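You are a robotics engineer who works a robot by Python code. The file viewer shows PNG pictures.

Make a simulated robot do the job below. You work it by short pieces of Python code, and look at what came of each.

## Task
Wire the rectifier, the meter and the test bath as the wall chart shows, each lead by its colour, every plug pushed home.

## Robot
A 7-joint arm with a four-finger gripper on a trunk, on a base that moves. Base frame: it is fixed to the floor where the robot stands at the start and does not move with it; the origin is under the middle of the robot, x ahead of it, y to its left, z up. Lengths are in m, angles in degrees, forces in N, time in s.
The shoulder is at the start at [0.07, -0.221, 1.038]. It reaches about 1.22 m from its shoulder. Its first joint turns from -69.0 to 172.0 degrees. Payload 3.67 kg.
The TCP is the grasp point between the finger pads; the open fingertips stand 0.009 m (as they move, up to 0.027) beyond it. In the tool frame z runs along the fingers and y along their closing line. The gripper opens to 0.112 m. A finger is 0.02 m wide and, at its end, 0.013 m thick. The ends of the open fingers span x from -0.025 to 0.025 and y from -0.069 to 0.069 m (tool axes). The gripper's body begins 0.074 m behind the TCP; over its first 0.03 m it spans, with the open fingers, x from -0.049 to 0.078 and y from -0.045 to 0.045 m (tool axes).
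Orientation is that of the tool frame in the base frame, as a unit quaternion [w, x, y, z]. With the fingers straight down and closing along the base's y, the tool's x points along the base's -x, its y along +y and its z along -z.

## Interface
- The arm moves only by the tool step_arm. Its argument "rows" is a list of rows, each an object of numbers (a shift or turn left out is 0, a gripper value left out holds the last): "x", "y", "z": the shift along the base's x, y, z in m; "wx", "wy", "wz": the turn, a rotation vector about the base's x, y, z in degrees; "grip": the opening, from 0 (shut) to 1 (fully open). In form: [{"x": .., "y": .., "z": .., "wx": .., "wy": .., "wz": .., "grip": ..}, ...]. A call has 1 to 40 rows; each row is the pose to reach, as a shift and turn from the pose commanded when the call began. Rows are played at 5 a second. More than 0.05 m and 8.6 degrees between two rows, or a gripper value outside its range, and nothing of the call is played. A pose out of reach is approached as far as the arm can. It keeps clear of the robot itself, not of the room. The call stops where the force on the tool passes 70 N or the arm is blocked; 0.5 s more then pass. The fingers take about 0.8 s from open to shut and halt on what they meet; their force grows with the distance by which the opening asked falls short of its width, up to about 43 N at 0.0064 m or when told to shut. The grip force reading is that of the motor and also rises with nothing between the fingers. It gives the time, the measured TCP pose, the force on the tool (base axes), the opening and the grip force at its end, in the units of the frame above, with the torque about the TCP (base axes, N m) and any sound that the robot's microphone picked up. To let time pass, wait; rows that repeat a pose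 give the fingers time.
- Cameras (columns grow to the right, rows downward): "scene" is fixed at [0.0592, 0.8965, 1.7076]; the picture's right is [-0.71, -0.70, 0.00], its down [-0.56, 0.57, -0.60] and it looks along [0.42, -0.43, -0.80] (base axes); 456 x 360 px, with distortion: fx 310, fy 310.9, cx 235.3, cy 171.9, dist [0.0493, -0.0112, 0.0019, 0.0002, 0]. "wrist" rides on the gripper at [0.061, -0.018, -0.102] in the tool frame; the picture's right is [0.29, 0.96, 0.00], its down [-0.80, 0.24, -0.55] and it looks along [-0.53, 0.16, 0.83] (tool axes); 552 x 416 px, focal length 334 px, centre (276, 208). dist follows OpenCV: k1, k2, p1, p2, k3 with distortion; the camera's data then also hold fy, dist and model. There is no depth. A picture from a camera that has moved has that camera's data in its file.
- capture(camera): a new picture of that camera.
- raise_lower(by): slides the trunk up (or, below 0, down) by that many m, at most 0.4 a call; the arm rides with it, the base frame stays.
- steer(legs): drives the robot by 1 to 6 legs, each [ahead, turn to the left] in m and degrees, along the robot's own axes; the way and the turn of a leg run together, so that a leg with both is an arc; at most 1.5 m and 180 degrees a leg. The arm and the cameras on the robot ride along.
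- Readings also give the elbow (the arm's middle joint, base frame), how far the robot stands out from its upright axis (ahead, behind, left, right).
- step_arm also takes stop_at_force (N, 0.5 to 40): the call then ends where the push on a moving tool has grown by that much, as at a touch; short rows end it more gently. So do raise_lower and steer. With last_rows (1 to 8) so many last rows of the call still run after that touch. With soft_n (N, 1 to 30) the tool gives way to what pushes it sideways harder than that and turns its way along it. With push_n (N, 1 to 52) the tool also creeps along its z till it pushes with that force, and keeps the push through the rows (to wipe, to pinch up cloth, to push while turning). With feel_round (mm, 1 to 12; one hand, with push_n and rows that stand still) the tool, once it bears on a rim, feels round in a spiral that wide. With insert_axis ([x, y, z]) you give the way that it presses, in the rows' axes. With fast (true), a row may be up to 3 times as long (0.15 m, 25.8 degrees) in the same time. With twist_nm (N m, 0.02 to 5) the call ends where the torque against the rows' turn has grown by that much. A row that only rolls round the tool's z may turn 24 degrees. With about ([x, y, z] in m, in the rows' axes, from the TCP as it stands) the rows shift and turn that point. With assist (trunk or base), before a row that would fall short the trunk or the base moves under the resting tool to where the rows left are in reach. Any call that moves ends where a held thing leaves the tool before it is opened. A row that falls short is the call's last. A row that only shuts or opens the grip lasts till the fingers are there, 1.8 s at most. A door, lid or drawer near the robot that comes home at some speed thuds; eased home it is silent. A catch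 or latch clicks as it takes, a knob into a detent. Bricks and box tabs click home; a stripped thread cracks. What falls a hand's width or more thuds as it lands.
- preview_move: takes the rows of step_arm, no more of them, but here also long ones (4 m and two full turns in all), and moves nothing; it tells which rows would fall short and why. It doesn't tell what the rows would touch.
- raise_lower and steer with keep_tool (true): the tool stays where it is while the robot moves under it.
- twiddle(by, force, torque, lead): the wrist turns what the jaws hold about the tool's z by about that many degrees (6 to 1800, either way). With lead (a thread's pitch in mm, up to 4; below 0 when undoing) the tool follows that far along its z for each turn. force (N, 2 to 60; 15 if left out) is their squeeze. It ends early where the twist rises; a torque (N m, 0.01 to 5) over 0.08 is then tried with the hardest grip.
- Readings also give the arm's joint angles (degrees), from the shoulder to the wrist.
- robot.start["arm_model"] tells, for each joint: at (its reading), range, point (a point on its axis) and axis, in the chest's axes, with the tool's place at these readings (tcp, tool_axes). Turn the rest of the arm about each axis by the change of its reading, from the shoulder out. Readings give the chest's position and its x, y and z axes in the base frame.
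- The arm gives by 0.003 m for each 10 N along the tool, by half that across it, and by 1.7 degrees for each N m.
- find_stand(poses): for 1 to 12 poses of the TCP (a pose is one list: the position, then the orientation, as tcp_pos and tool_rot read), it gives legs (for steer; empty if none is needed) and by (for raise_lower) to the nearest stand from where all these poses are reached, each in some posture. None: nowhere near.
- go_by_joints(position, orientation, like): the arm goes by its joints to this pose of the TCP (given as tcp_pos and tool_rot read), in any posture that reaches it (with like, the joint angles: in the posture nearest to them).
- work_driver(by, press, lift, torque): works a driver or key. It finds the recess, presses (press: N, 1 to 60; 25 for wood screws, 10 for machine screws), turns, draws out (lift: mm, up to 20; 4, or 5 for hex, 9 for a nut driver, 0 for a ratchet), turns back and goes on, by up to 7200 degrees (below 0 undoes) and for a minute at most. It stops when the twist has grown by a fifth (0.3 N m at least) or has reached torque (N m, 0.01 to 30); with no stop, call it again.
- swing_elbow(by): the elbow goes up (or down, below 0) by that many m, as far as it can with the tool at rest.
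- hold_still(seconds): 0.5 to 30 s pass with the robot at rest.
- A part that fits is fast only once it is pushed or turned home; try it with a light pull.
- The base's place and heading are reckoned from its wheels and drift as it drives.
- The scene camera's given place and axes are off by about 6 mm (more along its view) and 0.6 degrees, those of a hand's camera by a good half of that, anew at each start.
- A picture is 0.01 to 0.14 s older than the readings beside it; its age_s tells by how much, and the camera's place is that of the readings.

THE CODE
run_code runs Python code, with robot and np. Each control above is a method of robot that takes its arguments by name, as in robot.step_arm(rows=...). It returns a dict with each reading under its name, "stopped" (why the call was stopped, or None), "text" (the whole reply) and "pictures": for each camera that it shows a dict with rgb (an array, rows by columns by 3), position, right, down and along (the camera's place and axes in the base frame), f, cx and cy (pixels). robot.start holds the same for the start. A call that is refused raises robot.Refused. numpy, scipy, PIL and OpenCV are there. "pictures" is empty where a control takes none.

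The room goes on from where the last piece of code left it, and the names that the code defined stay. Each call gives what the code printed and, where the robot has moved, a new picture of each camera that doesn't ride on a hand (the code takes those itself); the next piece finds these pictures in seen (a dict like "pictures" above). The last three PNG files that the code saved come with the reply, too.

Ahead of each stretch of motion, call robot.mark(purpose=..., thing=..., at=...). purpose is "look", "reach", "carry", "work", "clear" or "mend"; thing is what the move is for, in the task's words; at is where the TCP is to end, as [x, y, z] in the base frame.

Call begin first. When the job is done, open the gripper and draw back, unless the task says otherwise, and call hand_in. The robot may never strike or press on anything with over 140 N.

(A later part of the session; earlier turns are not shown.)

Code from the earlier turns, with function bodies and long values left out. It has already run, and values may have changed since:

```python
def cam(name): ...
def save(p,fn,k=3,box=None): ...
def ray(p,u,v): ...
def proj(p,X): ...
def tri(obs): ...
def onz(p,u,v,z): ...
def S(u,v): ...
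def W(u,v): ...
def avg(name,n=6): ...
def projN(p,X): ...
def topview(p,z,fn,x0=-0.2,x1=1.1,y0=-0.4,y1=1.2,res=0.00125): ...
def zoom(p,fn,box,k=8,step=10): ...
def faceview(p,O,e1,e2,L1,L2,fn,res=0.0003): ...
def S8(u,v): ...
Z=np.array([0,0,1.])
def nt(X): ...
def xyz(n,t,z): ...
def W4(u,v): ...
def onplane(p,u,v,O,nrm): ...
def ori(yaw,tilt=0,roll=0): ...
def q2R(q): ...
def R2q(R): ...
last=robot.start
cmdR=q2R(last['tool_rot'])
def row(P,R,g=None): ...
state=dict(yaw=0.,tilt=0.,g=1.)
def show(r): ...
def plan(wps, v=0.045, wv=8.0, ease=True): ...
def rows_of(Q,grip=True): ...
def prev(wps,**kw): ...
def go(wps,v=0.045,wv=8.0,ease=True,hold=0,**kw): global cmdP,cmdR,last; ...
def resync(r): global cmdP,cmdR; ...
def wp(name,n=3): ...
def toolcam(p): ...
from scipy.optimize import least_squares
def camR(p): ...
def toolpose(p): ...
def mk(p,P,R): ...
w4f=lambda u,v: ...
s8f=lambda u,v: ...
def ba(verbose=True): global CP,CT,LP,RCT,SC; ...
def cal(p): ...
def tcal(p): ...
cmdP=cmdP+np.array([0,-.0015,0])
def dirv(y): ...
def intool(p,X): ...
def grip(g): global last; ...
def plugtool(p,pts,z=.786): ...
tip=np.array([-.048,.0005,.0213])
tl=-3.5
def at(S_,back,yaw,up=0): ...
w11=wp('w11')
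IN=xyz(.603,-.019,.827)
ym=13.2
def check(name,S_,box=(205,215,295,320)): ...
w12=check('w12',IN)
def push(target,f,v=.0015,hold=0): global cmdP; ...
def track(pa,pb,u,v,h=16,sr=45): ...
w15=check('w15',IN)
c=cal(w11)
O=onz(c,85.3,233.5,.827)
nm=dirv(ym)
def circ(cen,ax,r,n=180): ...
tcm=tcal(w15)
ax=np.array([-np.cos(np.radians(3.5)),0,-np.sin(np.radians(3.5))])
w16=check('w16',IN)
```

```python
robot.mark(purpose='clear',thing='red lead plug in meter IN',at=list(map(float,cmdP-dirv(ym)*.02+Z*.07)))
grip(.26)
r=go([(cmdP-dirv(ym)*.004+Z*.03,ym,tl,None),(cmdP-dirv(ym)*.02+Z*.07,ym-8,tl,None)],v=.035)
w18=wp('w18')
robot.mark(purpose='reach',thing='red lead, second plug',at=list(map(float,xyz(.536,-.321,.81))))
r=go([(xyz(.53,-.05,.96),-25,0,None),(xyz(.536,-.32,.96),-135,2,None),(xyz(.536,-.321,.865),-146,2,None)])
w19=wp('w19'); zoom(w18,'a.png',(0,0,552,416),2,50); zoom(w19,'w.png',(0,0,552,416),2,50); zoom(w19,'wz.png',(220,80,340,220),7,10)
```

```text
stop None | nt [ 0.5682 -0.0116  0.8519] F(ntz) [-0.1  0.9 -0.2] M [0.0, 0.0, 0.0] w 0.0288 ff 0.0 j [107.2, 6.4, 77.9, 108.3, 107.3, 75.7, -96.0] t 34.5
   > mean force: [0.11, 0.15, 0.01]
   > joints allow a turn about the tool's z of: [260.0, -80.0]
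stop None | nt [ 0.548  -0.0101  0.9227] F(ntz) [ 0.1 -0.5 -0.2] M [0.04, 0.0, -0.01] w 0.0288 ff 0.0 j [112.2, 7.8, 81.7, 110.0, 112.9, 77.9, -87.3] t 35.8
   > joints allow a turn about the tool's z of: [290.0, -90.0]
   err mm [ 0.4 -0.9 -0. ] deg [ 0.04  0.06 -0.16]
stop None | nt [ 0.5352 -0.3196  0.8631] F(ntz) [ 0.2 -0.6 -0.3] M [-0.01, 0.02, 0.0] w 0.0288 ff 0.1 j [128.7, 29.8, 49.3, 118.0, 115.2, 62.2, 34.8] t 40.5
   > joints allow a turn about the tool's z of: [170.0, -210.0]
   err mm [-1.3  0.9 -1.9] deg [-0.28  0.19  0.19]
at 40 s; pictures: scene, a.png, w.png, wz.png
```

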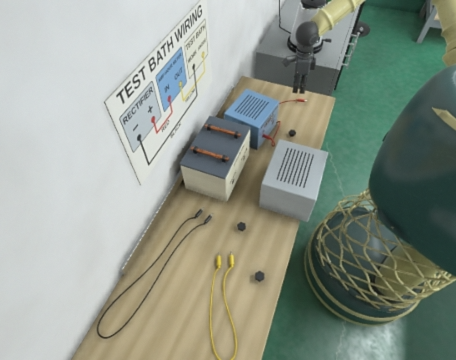

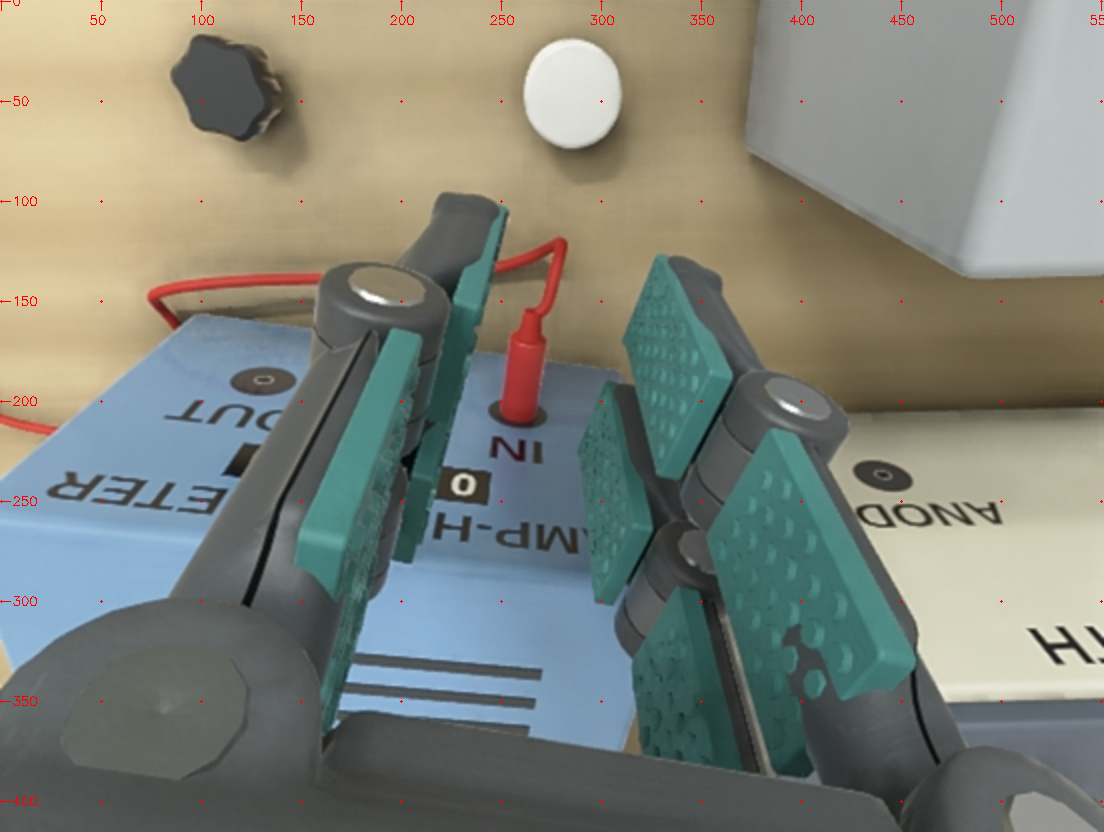

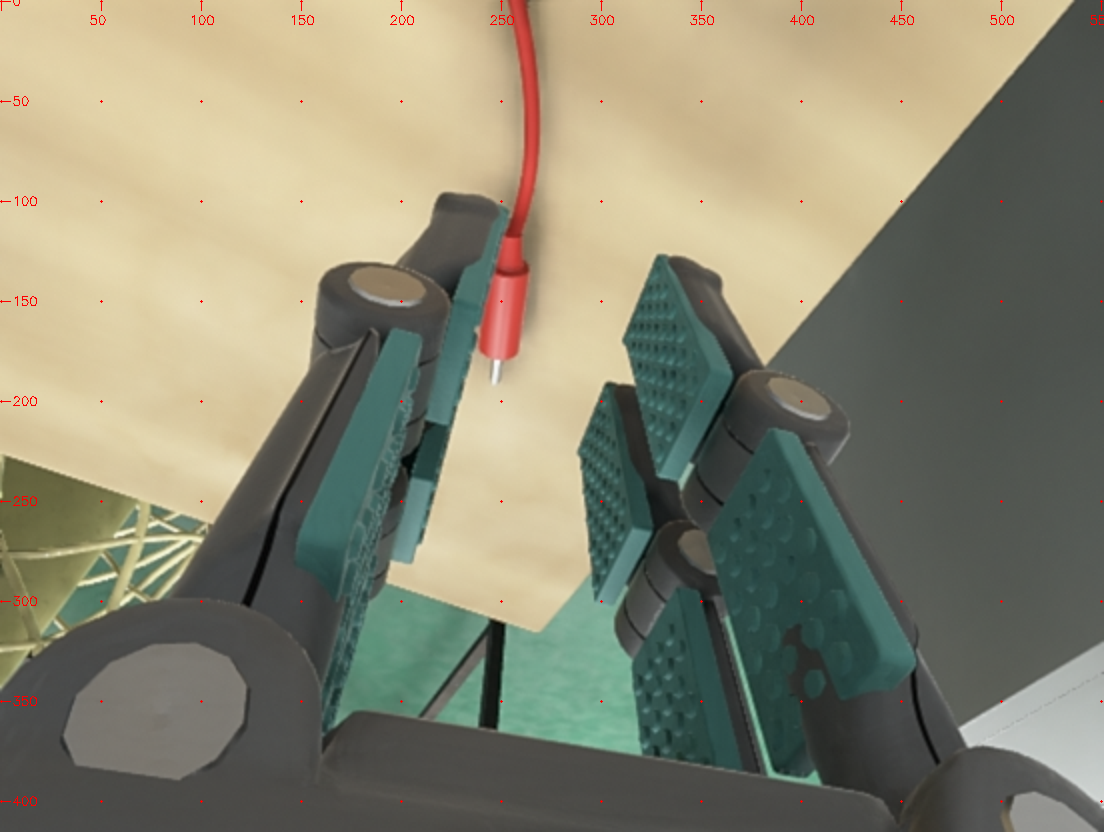

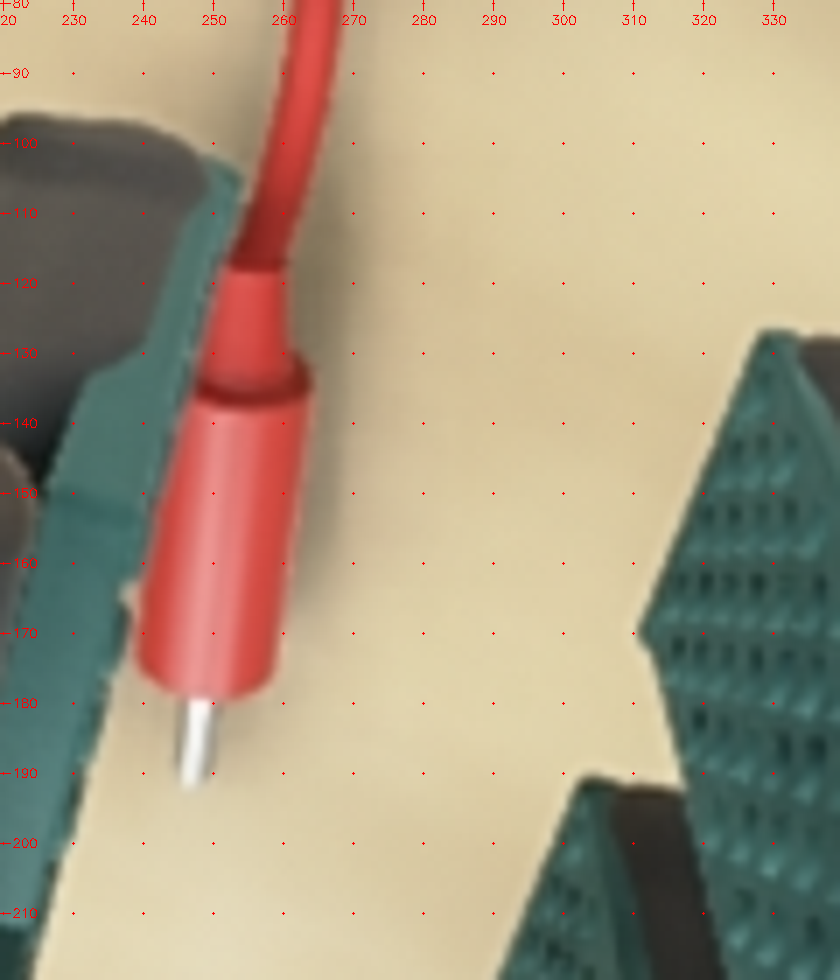

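```python
def plugpose(p,tp_,bt):
    c=cal(p); a=onz(c,*tp_,.786); b=onz(c,*bt,.786); d=a-b; y=np.degrees(np.arctan2(d[1],d[0])); y+=360*round((state['yaw']-y)/360)
    print('tip',nt(a),'boot',nt(b),'len',round(np.linalg.norm(d),4),'yaw',round(y,1),'pose-cmd',((toolpose(p)[0]-cmdP)*1e3).round(1)); return (a+b)/2,y
M_,y_=plugpose(w19,(246.7,191.5),(255.8,116.5))
def down(M_,y_,tl,z=.8085,g=.26,xm=-.0225):
    G=M_-ori(y_,tl).apply([xm,0,.022]); G[2]=0
    r=go([(G+Z*(z+.03),y_,tl,g),(G+Z*(z+.008),y_,tl,g)],v=.03)
    return push(G+Z*z,3,v=.002)
tl=0; r=down(M_,y_,tl,.8088)
w20=wp('w20'); zoom(w20,'w.png',(180,60,400,300),4,20); print(toolpose(w20)[0])
```

```text
tip [ 0.4883 -0.3239  0.786 ] boot [ 0.534  -0.3088  0.786 ] len 0.0481 yaw -137.6 pose-cmd [-0.8  1.4 -1. ]
stop None | nt [ 0.5319 -0.3093  0.8146] F(ntz) [-0.3  0.3  0.1] M [-0.01, 0.03, 0.01] w 0.0288 ff 0.0 j [125.2, 29.1, 48.3, 120.2, 108.6, 57.0, 31.6] t 41.6
   > joints allow a turn about the tool's z of: [180.0, -200.0]
   err mm [-0.6 -0.3 -2.2] deg [0.21 0.08 0.1 ]
stop None | nt [ 0.5313 -0.3082  0.8078] F(ntz) [ 0.  -0.4 -0.3] M [0.06, 0.0, 0.02] w 0.0288 ff 0.0 j [124.7, 28.9, 47.9, 120.2, 108.0, 56.4, 32.0] t 43.0
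   > joints allow a turn about the tool's z of: [180.0, -200.0]
   err mm [-1.6  0.4 -1. ] deg [0.21 0.08 0.1 ]
[ 0.611  -0.0655  0.8087]
at 43 s; pictures: scene, w.png
```

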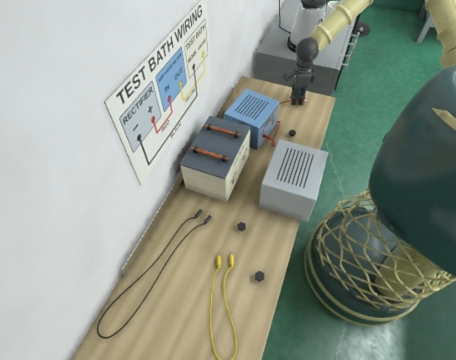

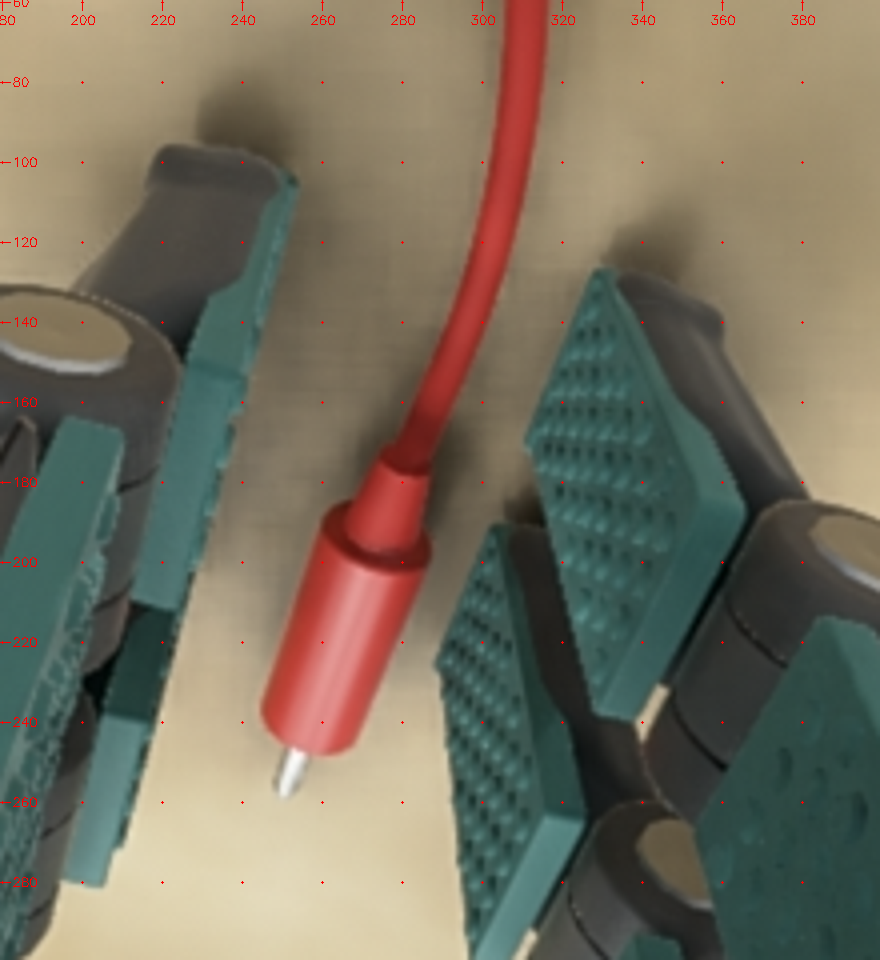

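```python
grip(0)
w21=wp('w21'); zoom(w21,'wz.png',(215,150,315,290),7,10)
robot.mark(purpose='carry',thing='red lead plug to rectifier +',at=list(map(float,xyz(.305,.107,.85))))
if last['gripper_width']>.009:
    r=go([(cmdP+Z*.08,y_,0,None),(xyz(.55,-.22,1.05),-85,0,None),(xyz(.55,-.02,1.13),-30,0,None)])
s3=avg('scene',3); zoom(s3,'s.png',(210,20,350,180),7,20)
w22=wp('w22'); zoom(w22,'w.png',(0,0,552,416),2,50)
```

```text
stop None | nt [ 0.5313 -0.3087  0.8076] F(ntz) [-0.3  0.3  0. ] M [-0.01, -0.01, -0.03] w 0.0123 ff 42.4 j [124.7, 28.9, 47.9, 120.2, 108.0, 56.4, 31.9] t 43.6
   > mean force: [-0.14, -0.44, 0.24]
   > joints allow a turn about the tool's z of: [180.0, -200.0]
stop None | nt [ 0.5492 -0.0183  1.1288] F(ntz) [ 0.6 -0.3 -1.2] M [-0.01, -0.03, 0.0] w 0.0123 ff 42.6 j [127.6, 9.8, 87.9, 101.8, 127.0, 87.1, -60.0] t 47.3
   > joints allow a turn about the tool's z of: [260.0, -120.0]
   err mm [-1.4  1.3 -1.2] deg [ 0.08 -0.14  0.34]
at 48 s; pictures: scene, wz.png, s.png, w.png
```

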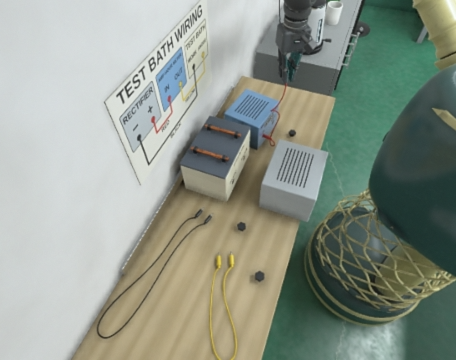

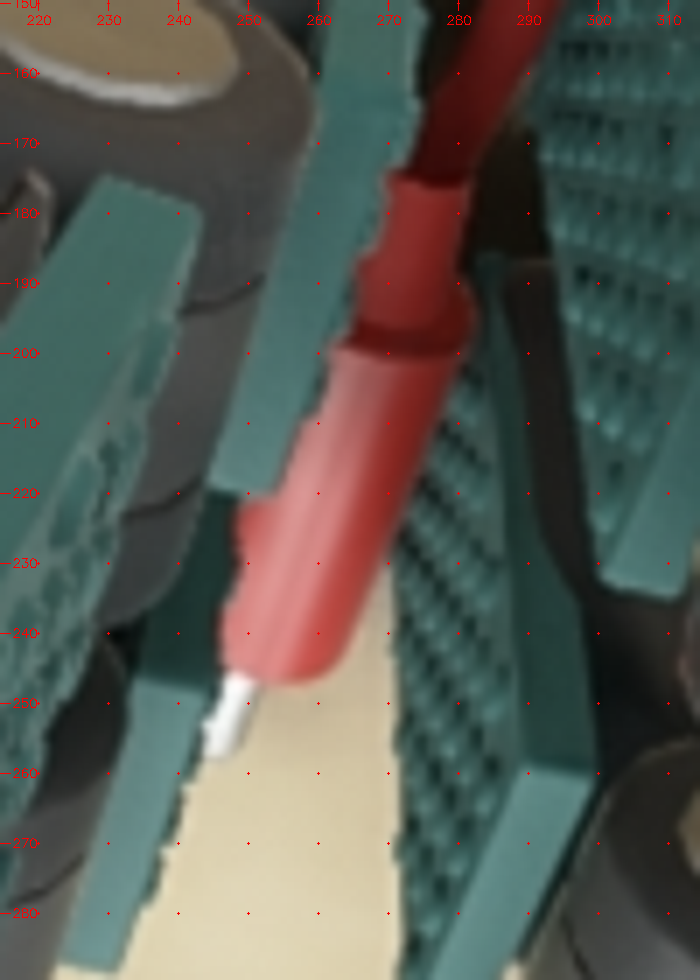

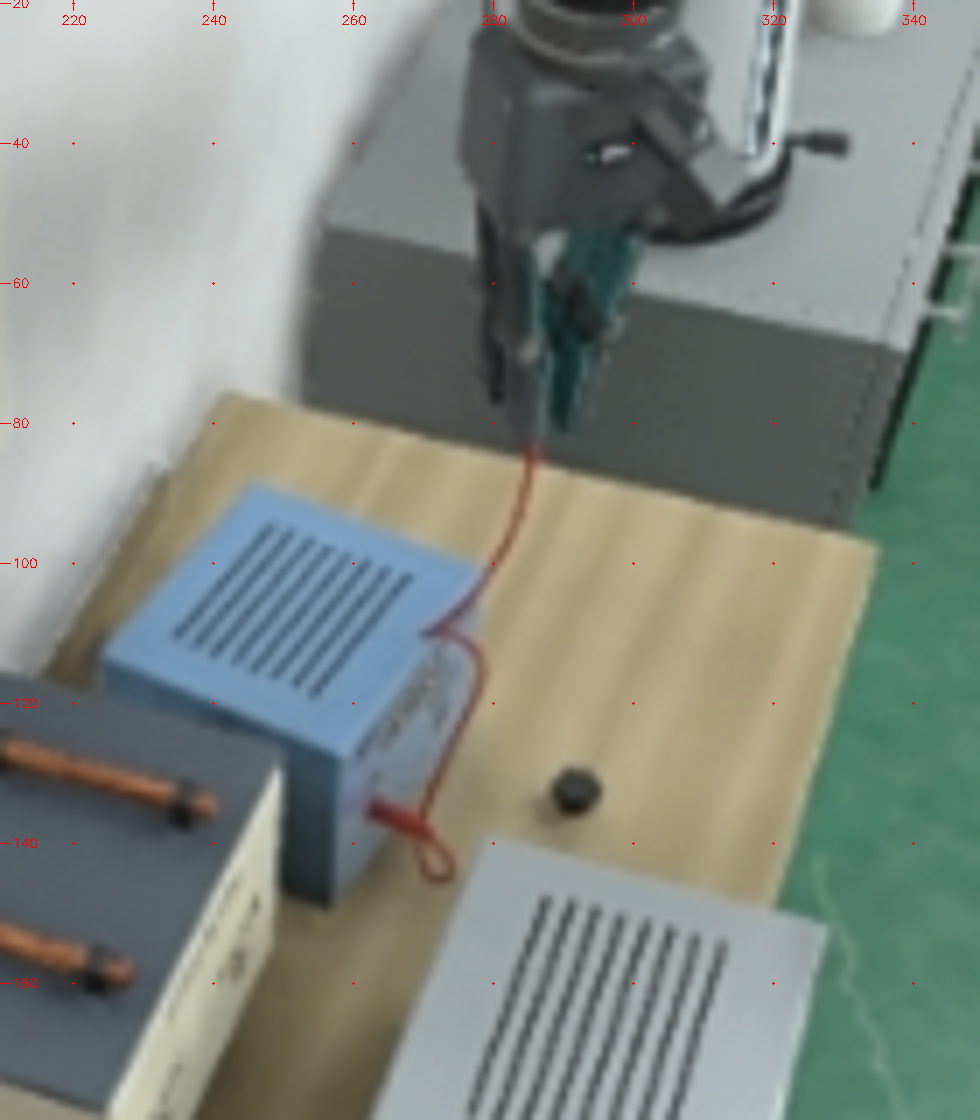

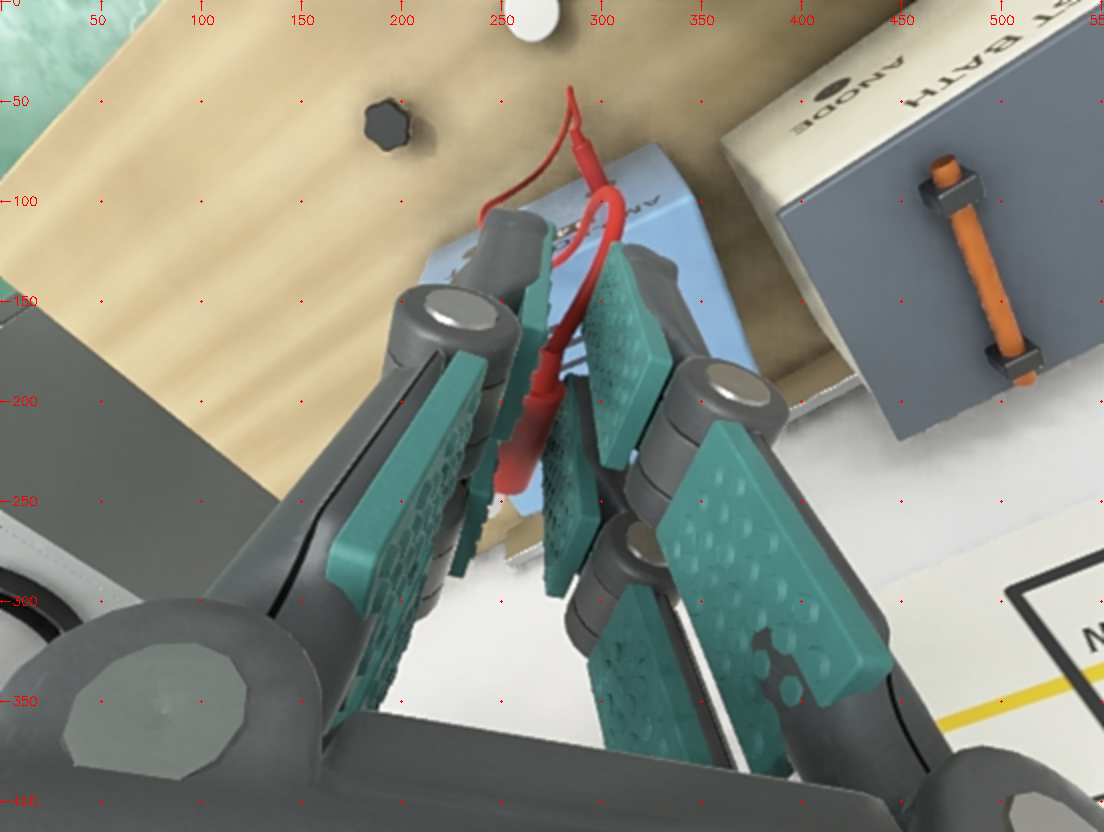

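```python
pt=plugtool(w21,[(245.3,257.5),(276,174)]); print(pt,toolpose(w21)[0])
tip=pt[0].copy(); 
PL=xyz(.3575,.1085,.827); yr=23.8
wps=[(xyz(.47,.03,1.19),-5,0,None),(xyz(.30,.035,1.12),yr,0,None),(xyz(.28,.05,.93),yr,0,None),(at(PL,.025,yr,.035),yr,0,None)]
for q in plan(wps): print(nt(q[:3]),round(q[3]),nt(q[:3]+ori(q[3],q[4]).apply(tip)))
prev(wps)
```

```text
[array([-0.0458, -0.0002,  0.0224]), array([0.0011, 0.0008, 0.0225])] [ 0.6112 -0.0659  0.8085]
[ 0.5384 -0.013   1.1382] -26 [ 0.5674 -0.0484  1.1158]
[0.5137 0.0001 1.1522] -19 [ 0.547  -0.0314  1.1298]
[0.484  0.0128 1.1631] -11 [ 0.5213 -0.0139  1.1407]
[0.451  0.0232 1.1678] -4 [0.4915 0.0019 1.1454]
[0.4131 0.0304 1.164 ] 4 [0.4562 0.0148 1.1416]
[0.3719 0.0329 1.149 ] 12 [0.4166 0.0229 1.1266]
[0.3356 0.0348 1.124 ] 18 [0.3811 0.0295 1.1016]
[0.3088 0.0375 1.0891] 22 [0.3546 0.0355 1.0668]
[0.2937 0.0407 1.0478] 24 [0.3395 0.0402 1.0254]
[0.288  0.0448 1.0042] 24 [0.3338 0.0445 0.9818]
[0.2849 0.0551 0.9613] 24 [0.3307 0.0548 0.9389]
[0.284  0.0744 0.9216] 24 [0.3299 0.0741 0.8993]
[0.2853 0.0961 0.8955] 24 [0.3312 0.0958 0.8731]
[0.2867 0.1089 0.8844] 24 [0.3325 0.1086 0.862 ]
14 every row is in reach
at 48 s; pictures: scene
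```

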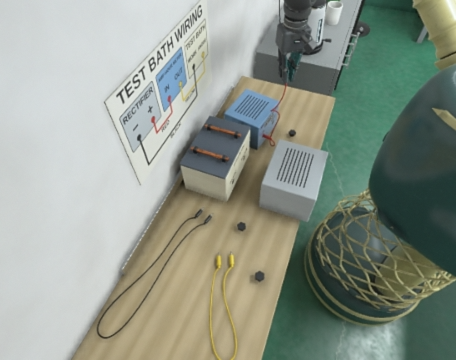

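```python
r=go(wps,v=.04)
w23=check('w23',PL); zoom(w23,'w.png',(0,0,552,416),2,50)
s3=avg('scene',3); zoom(s3,'s.png',(230,60,390,230),6,20)
```

```text
stop None | nt [0.2852 0.1097 0.883 ] F(ntz) [0.5 0.1 0.4] M [-0.01, 0.05, -0.01] w 0.0123 ff 43.3 j [118.5, -7.9, 88.4, 133.1, 107.9, 67.0, -66.7] t 50.9
   > joints allow a turn about the tool's z of: [220.0, -110.0]
   err mm [-1.7  0.1 -1.4] deg [ 0.11  0.02 -0.15]
tip [0.3311 0.109  0.8609] tip px [245.3 257.5] socket px [238.3498 250.7939] pose-cmd mm [-1.5 -0.1 -1.1]
at 51 s; pictures: scene, wz.png, w.png, s.png
```

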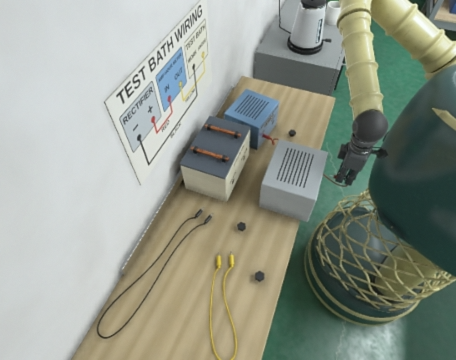

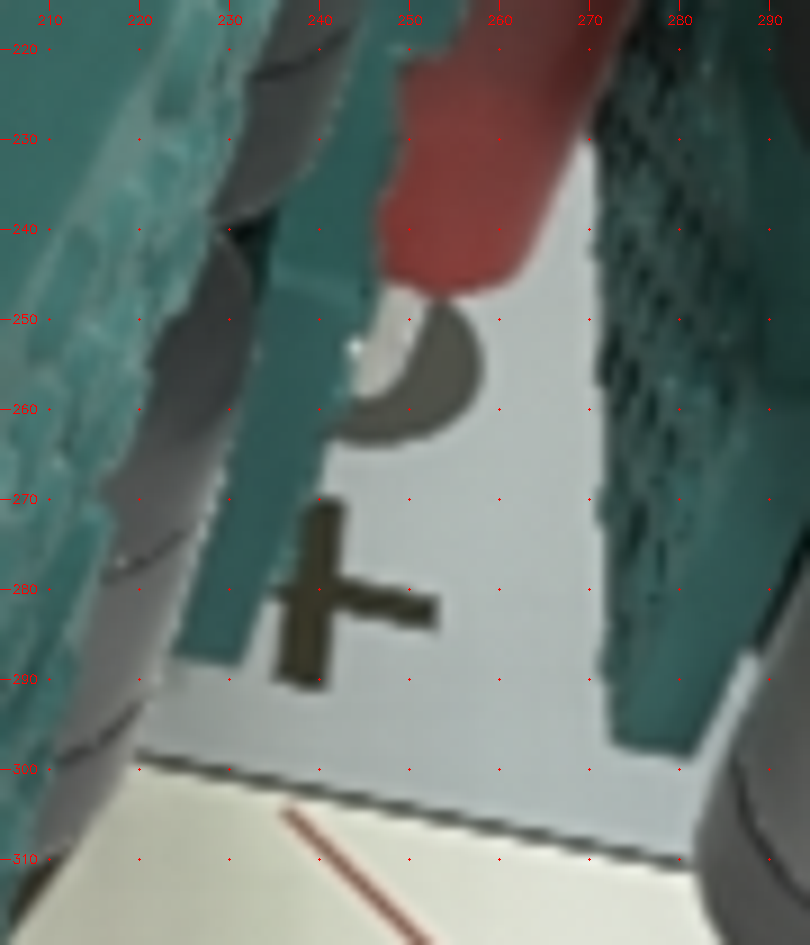

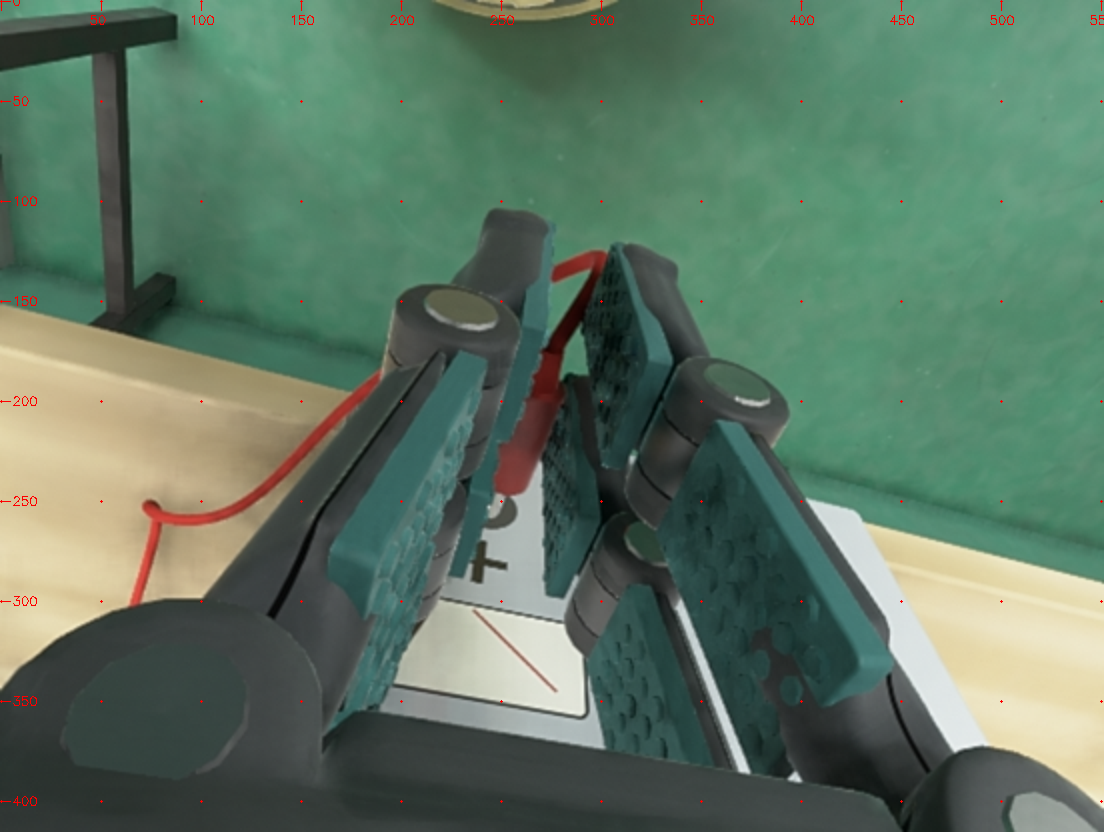

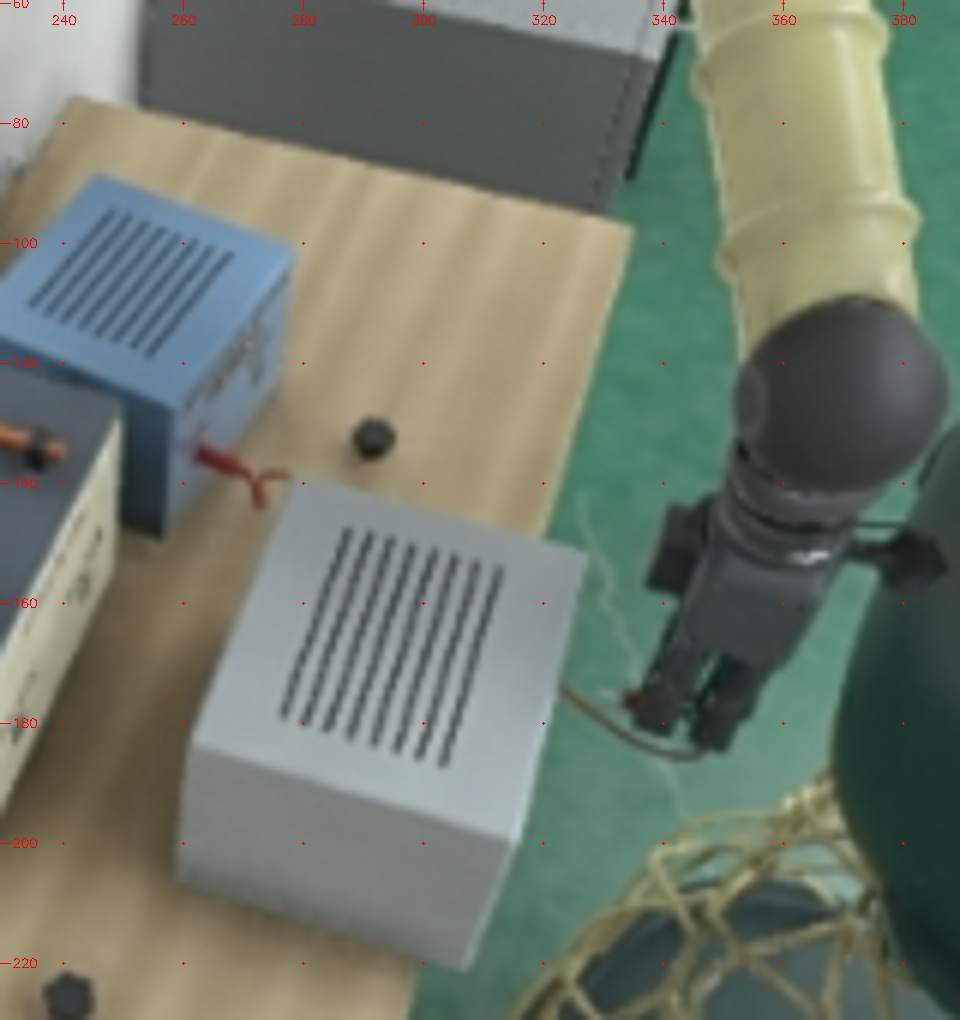

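```python
def fitdisc(p,pts,S0,yaw,z=.8275):
    c=cal(p); nm=dirv(yaw)
    def f(x):
        O=np.array([x[0],x[1],z]); return [np.linalg.norm(onplane(c,u,v,O,nm)-O)-.01 for u,v in pts]
    s_=least_squares(f,S0[:2],x_scale=1e-3); O=np.r_[s_.x,z]; print('disc',nt(O),(s_.fun*1e3).round(2),proj(c,O)); return O
PL=fitdisc(w23,[(246,264.2),(258.2,255),(254,262),(255.5,248.5),(242,263.8)],onz(cal(w23),242.5,254,.8275),yr)
c=cal(w23)
for a,b in [((219.5,298.5),(281,310.6)),((196,342),(290,358.5))]:
    d=onz(c,*b,.87)-onz(c,*a,.87); print(np.degrees(np.arctan2(d[1],d[0]))-90)
print(nt(onz(c,428,255.5,.781)),nt(onz(c,0,152,.78)),nt(onz(c,170,196,.78)))
off=toolpose(w23)[0]-cmdP; off=off*0.8
r=go([(at(PL,.016,yr,.001)-off,yr,tl,None),(at(PL,.005,yr)-off,yr,tl,None)],v=.02)
w24=check('w24',PL)
```

```text
disc [0.3574 0.1109 0.8275] [ 0.06  0.01 -0.05  0.02 -0.02] [242.1462 252.0983]
23.922501773986568
23.73659037053254
[0.3598 0.2588 0.781 ] [ 0.3602 -0.0532  0.78  ] [0.3627 0.0561 0.78  ]
stop None | nt [0.308  0.1115 0.8509] F(ntz) [ 0.1  0.8 -0.6] M [0.0, 0.01, -0.01] w 0.0123 ff 42.5 j [116.5, -8.8, 84.0, 131.5, 104.2, 65.4, -67.8] t 52.2
   > joints allow a turn about the tool's z of: [160.0, -100.0]
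   err mm [-0.   0.7  0.1] deg [ 0.2   0.16 -0.15]
tip [0.3535 0.1115 0.8282] tip px [245.3 257.5] socket px [242.1783 262.0953] pose-cmd mm [-0.4  0.9 -0.2]
at 52 s; pictures: scene, wz.png
```

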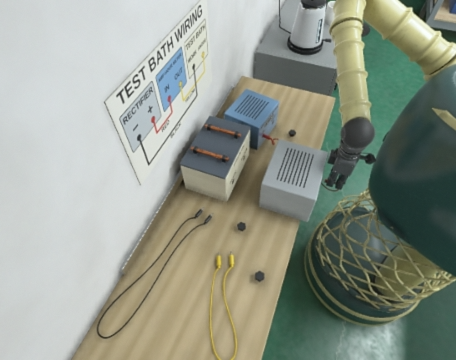

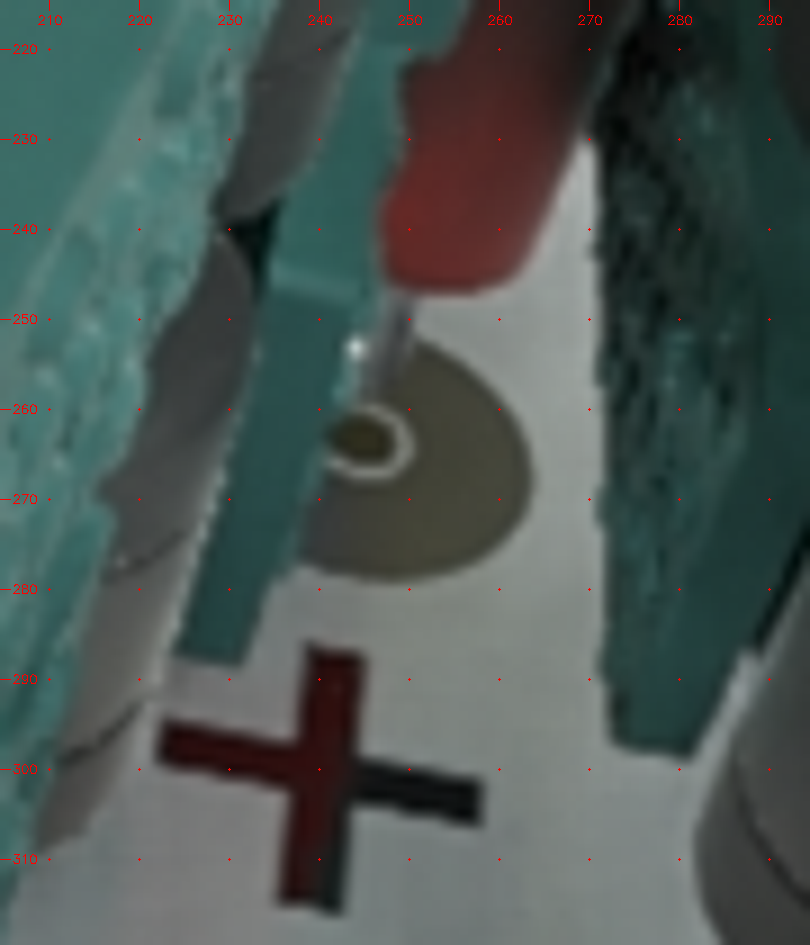

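```python
def insert(thing,yaw,dy,dz,L,f=15):
    P1=cmdP+dirv(yaw+90)*dy+Z*dz; P2=P1+dirv(yaw)*L
    robot.mark(purpose='work',thing=thing,at=list(map(float,P2-dirv(yaw)*.003)))
    return go([(P1+dirv(yaw)*.001,yaw,tl,None),(P1+dirv(yaw)*.004,yaw,tl,None),(P2,yaw,tl,None)],v=.0018,ease=False,stop_at_force=f,hold=2)
r=insert('red lead plug into rectifier +',yr,.0005,-.0004,.020)
w25=check('w25',PL); zoom(w25,'w.png',(0,0,552,416),2,50)
```

```text
stop stopped in row 12: the force on the tool changed by as much as was asked; the commanded pose now lies on the row's line, as far along as the tool got | nt [0.3192 0.1118 0.8502] F(ntz) [-2.7  0.4  2.9] M [0.04, -0.13, -0.01] w 0.0123 ff 42.6 j [116.2, -8.3, 83.6, 130.3, 104.4, 65.8, -69.7] t 55.0
   > joints allow a turn about the tool's z of: [160.0, -100.0]
   > stopped in row 12: the force on the tool changed by as much as was asked; the commanded pose now lies on the row's line, as far along as the tool got
tip [0.3651 0.111  0.8278] tip px [245.3 257.5] socket px [249.0896 245.0711] pose-cmd mm [ 0.3 -0.5  0. ]
at 55 s; pictures: scene, wz.png, w.png
```

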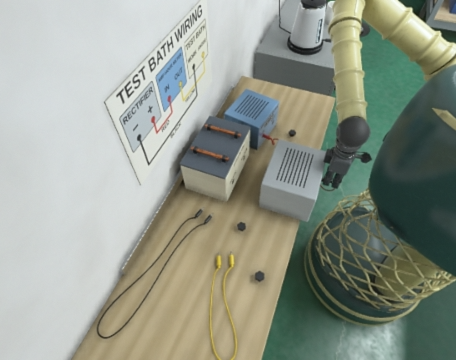

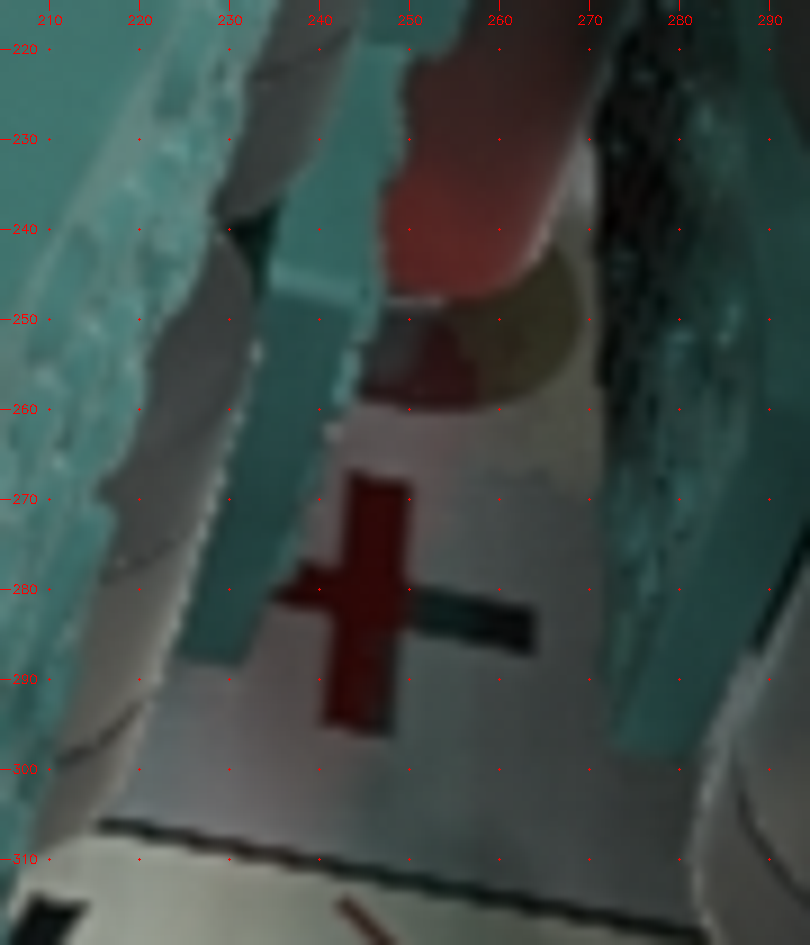

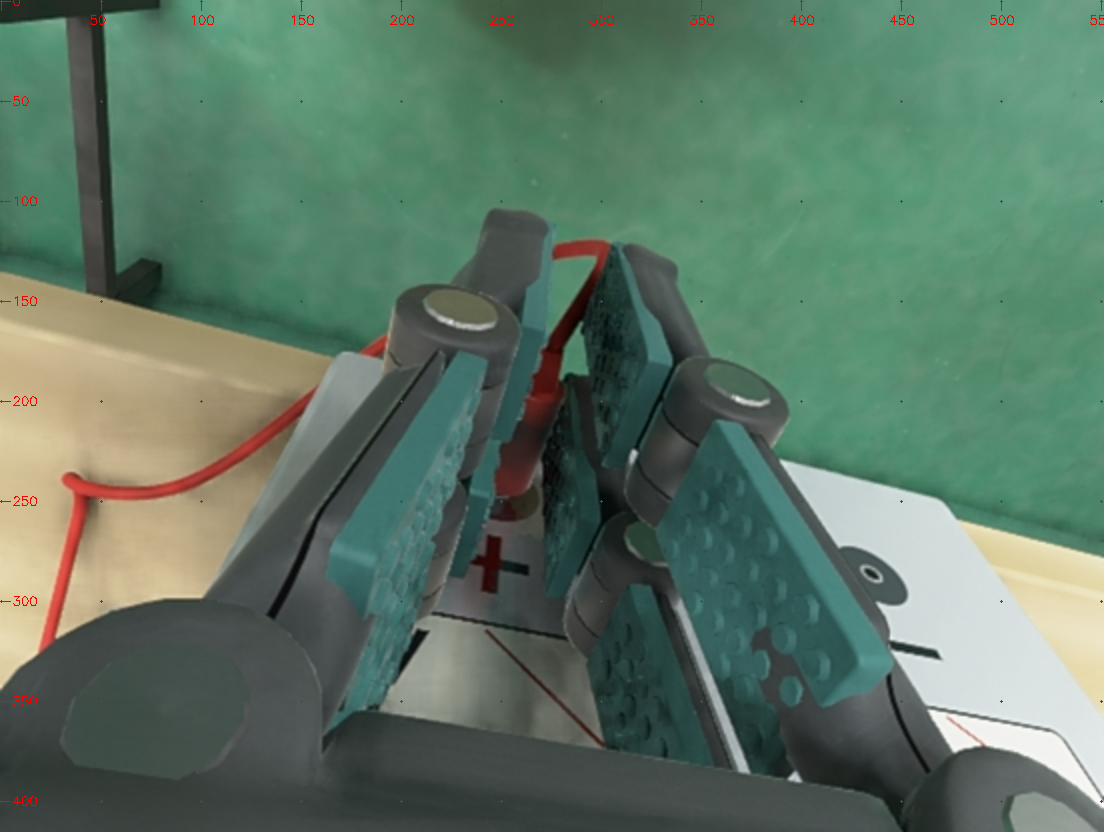

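```python
P1=cmdP+Z*.0008
r=go([(P1+dirv(yr)*.001,yr,tl,None),(P1+dirv(yr)*.0072,yr,tl,None)],v=.0015,ease=False,stop_at_force=20,hold=2)
w26=check('w26',PL); zoom(w26,'w.png',(0,0,552,416),2,50)
for p in (w25,w26):
    a=track(w25,p,435,285.5,h=8,sr=20); print(a,nt(onz(cal(p),*a,.8275)))
```

```text
stop None | nt [0.323  0.111  0.8518] F(ntz) [-12.3  -2.3   1.9] M [-0.07, 0.15, -0.06] w 0.0123 ff 42.7 j [115.9, -8.1, 83.4, 129.8, 104.9, 66.0, -70.5] t 56.5
   > mean force: [-10.47, -6.74, 0.42]
   > joints allow a turn about the tool's z of: [160.0, -100.0]
   err mm [-2.8 -2.1  0.8] deg [-0.09  0.45 -0.15]
tip [0.368  0.11   0.8289] tip px [245.3 257.5] socket px [252.6659 239.372 ] pose-cmd mm [-3.1 -2.9  0.6]
(np.float64(435.0314342007041), np.float64(285.462051846087)) [0.3567 0.2086 0.8275]
(np.float64(436.18395817279816), np.float64(283.58873634040356)) [0.3589 0.2083 0.8275]
at 57 s; pictures: scene, wz.png, w.png
```

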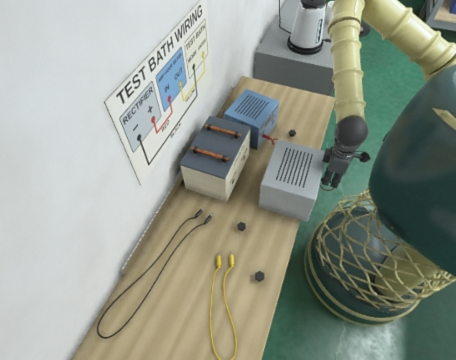

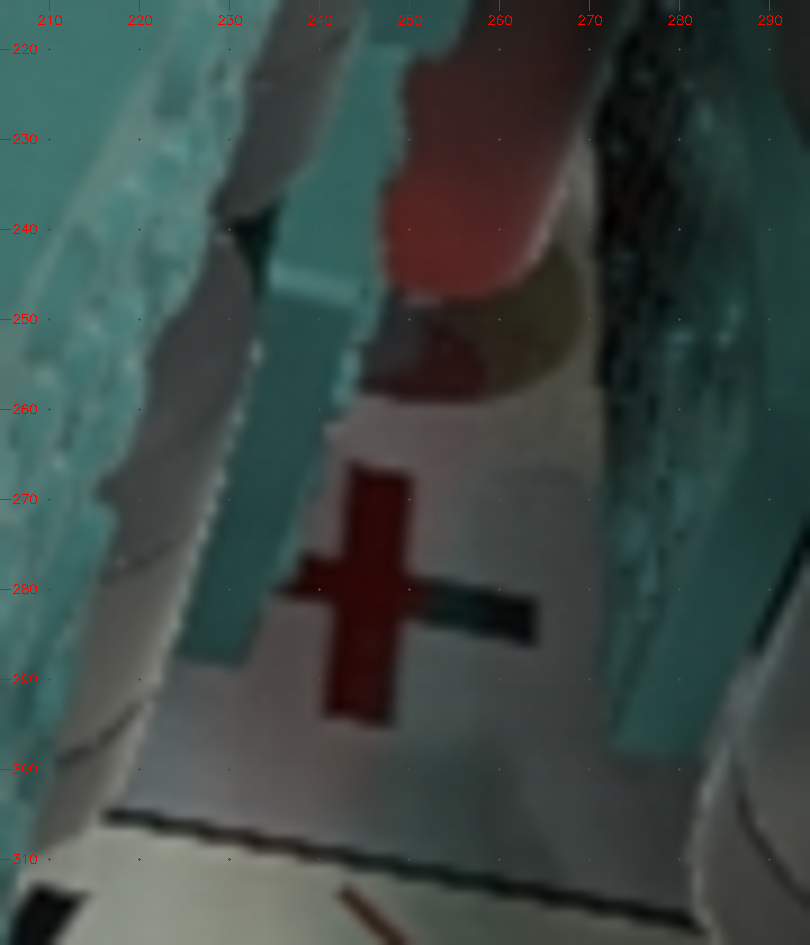

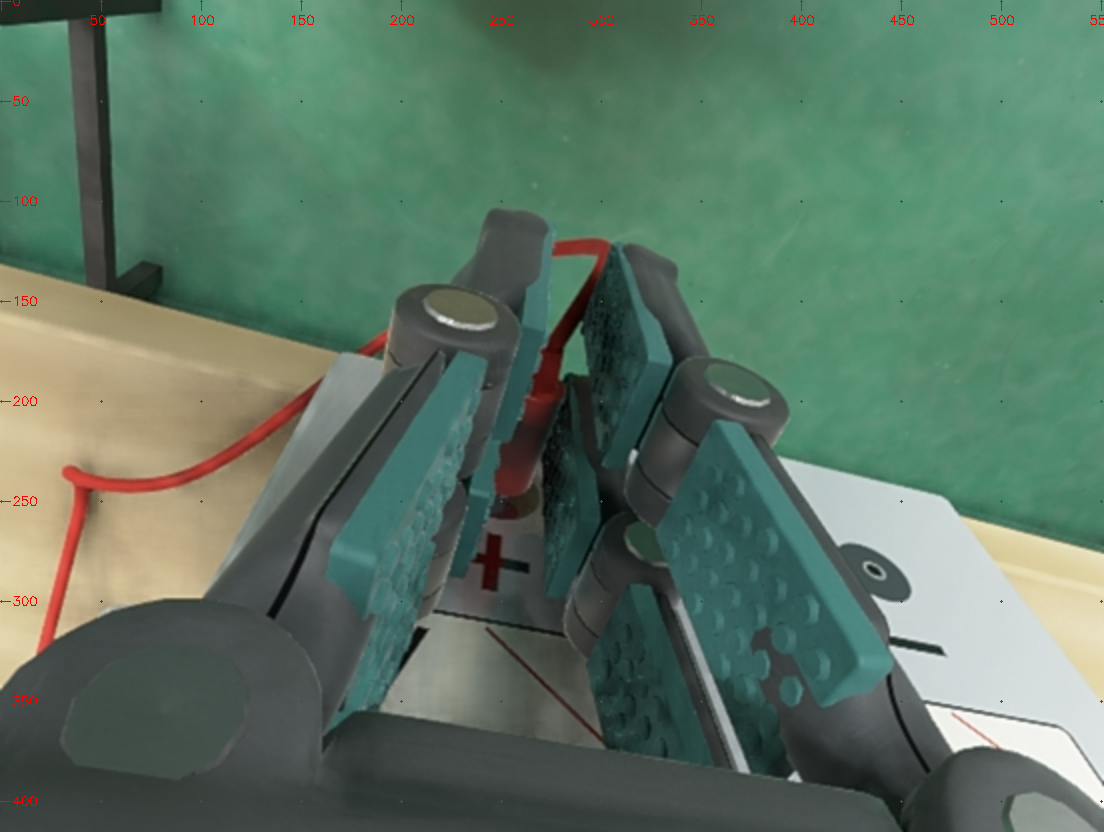

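```python
def wrench(r):
    F=np.array(r.get('mean force',r['force'])); y=state['yaw']; A=np.array([dirv(y),dirv(y+90),Z])
    rr=cmdR.apply(tip+[.005,0,0]); M=np.array(r['moment'])-np.cross(rr,F)
    print('   F(along,left,up)',(A@F).round(1),'couple at pin',(A@M).round(3))
def adjust(da=0,dy=0,dz=0,dyaw=0,dtilt=0,v=.002,hold=2,**kw):
    pv=tip+[.005,0,0]; y=state['yaw']; t=state['tilt']
    X=cmdP+cmdR.apply(pv)+dirv(y)*da+dirv(y+90)*dy+Z*dz
    r=go([(X-ori(y+dyaw,t+dtilt).apply(pv),y+dyaw,t+dtilt,None)],v=v,wv=1.0,ease=False,hold=hold,**kw); wrench(r); return r
print(r.keys()); wrench(r)
r=adjust(dy=-.0005,dtilt=1.2)
w27=check('w27',PL)
```

```text
dict_keys(['stopped', 'text', 'time_s', 'tcp_pos', 'tool_rot', 'force', 'mean force', 'moment', 'gripper_width', 'finger_force', 'joint angles', 'elbow', "joints allow a turn about the tool's z of", 'trunk travel left (down, up)', 'robot x, y, heading', 'stands out', 'chest position', 'chest axes', 'pictures'])
   F(along,left,up) [-12.3  -1.9   0.4] couple at pin [ 0.04  -0.093  0.021]
stop None | nt [0.3225 0.1108 0.8501] F(ntz) [-10.4  -0.8   1.8] M [-0.04, 0.12, 0.01] w 0.0123 ff 42.7 j [116.6, -8.5, 83.3, 130.2, 103.7, 65.9, -69.4] t 57.4
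   > mean force: [-9.01, -4.39, 1.25]
   > joints allow a turn about the tool's z of: [170.0, -100.0]
   err mm [-2.9 -1.9 -0. ] deg [-0.18  0.22 -0.01]
   F(along,left,up) [-10.   -0.4   1.2] couple at pin [ 0.02  -0.038  0.027]
tip [0.3686 0.1104 0.829 ] tip px [245.3 257.5] socket px [252.3099 238.4515] pose-cmd mm [-3.  -2.   0.5]
at 57 s; pictures: scene, wz.png
```

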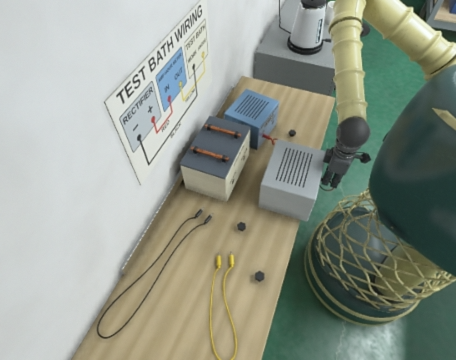

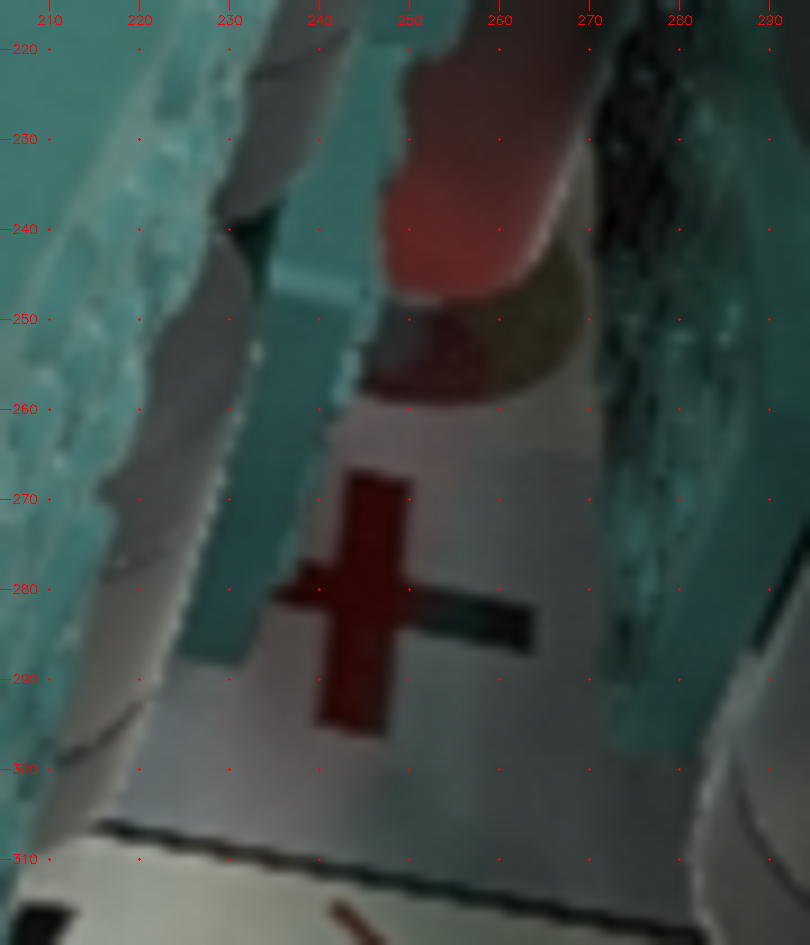

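```python
r=adjust(da=.0055,dtilt=.8,v=.01)
w28=check('w28',PL); zoom(w28,'w.png',(0,0,552,416),2,50)
a=track(w25,w28,435,285.5,h=8,sr=20); print(a,nt(onz(cal(w28),*a,.8275)))
```

```text
stop None | nt [0.3279 0.1113 0.8499] F(ntz) [-13.   -1.    1.2] M [-0.11, 0.19, -0.02] w 0.0123 ff 42.0 j [116.7, -8.3, 83.1, 130.1, 103.0, 65.7, -69.5] t 58.2
   > mean force: [-9.94, -8.06, 1.2]
   > joints allow a turn about the tool's z of: [170.0, -100.0]
   err mm [-2.9 -1.3  0.3] deg [-0.07  0.58 -0.14]
   F(along,left,up) [-12.3  -3.4   1.2] couple at pin [0.047 0.009 0.122]
tip [0.3741 0.1103 0.8285] tip px [245.3 257.5] socket px [255.4587 230.3047] pose-cmd mm [-2.9 -2.   0.1]
(np.float64(439.6618547439575), np.float64(280.60479567945004)) [0.3622 0.2084 0.8275]
at 58 s; pictures: scene, wz.png, w.png
```

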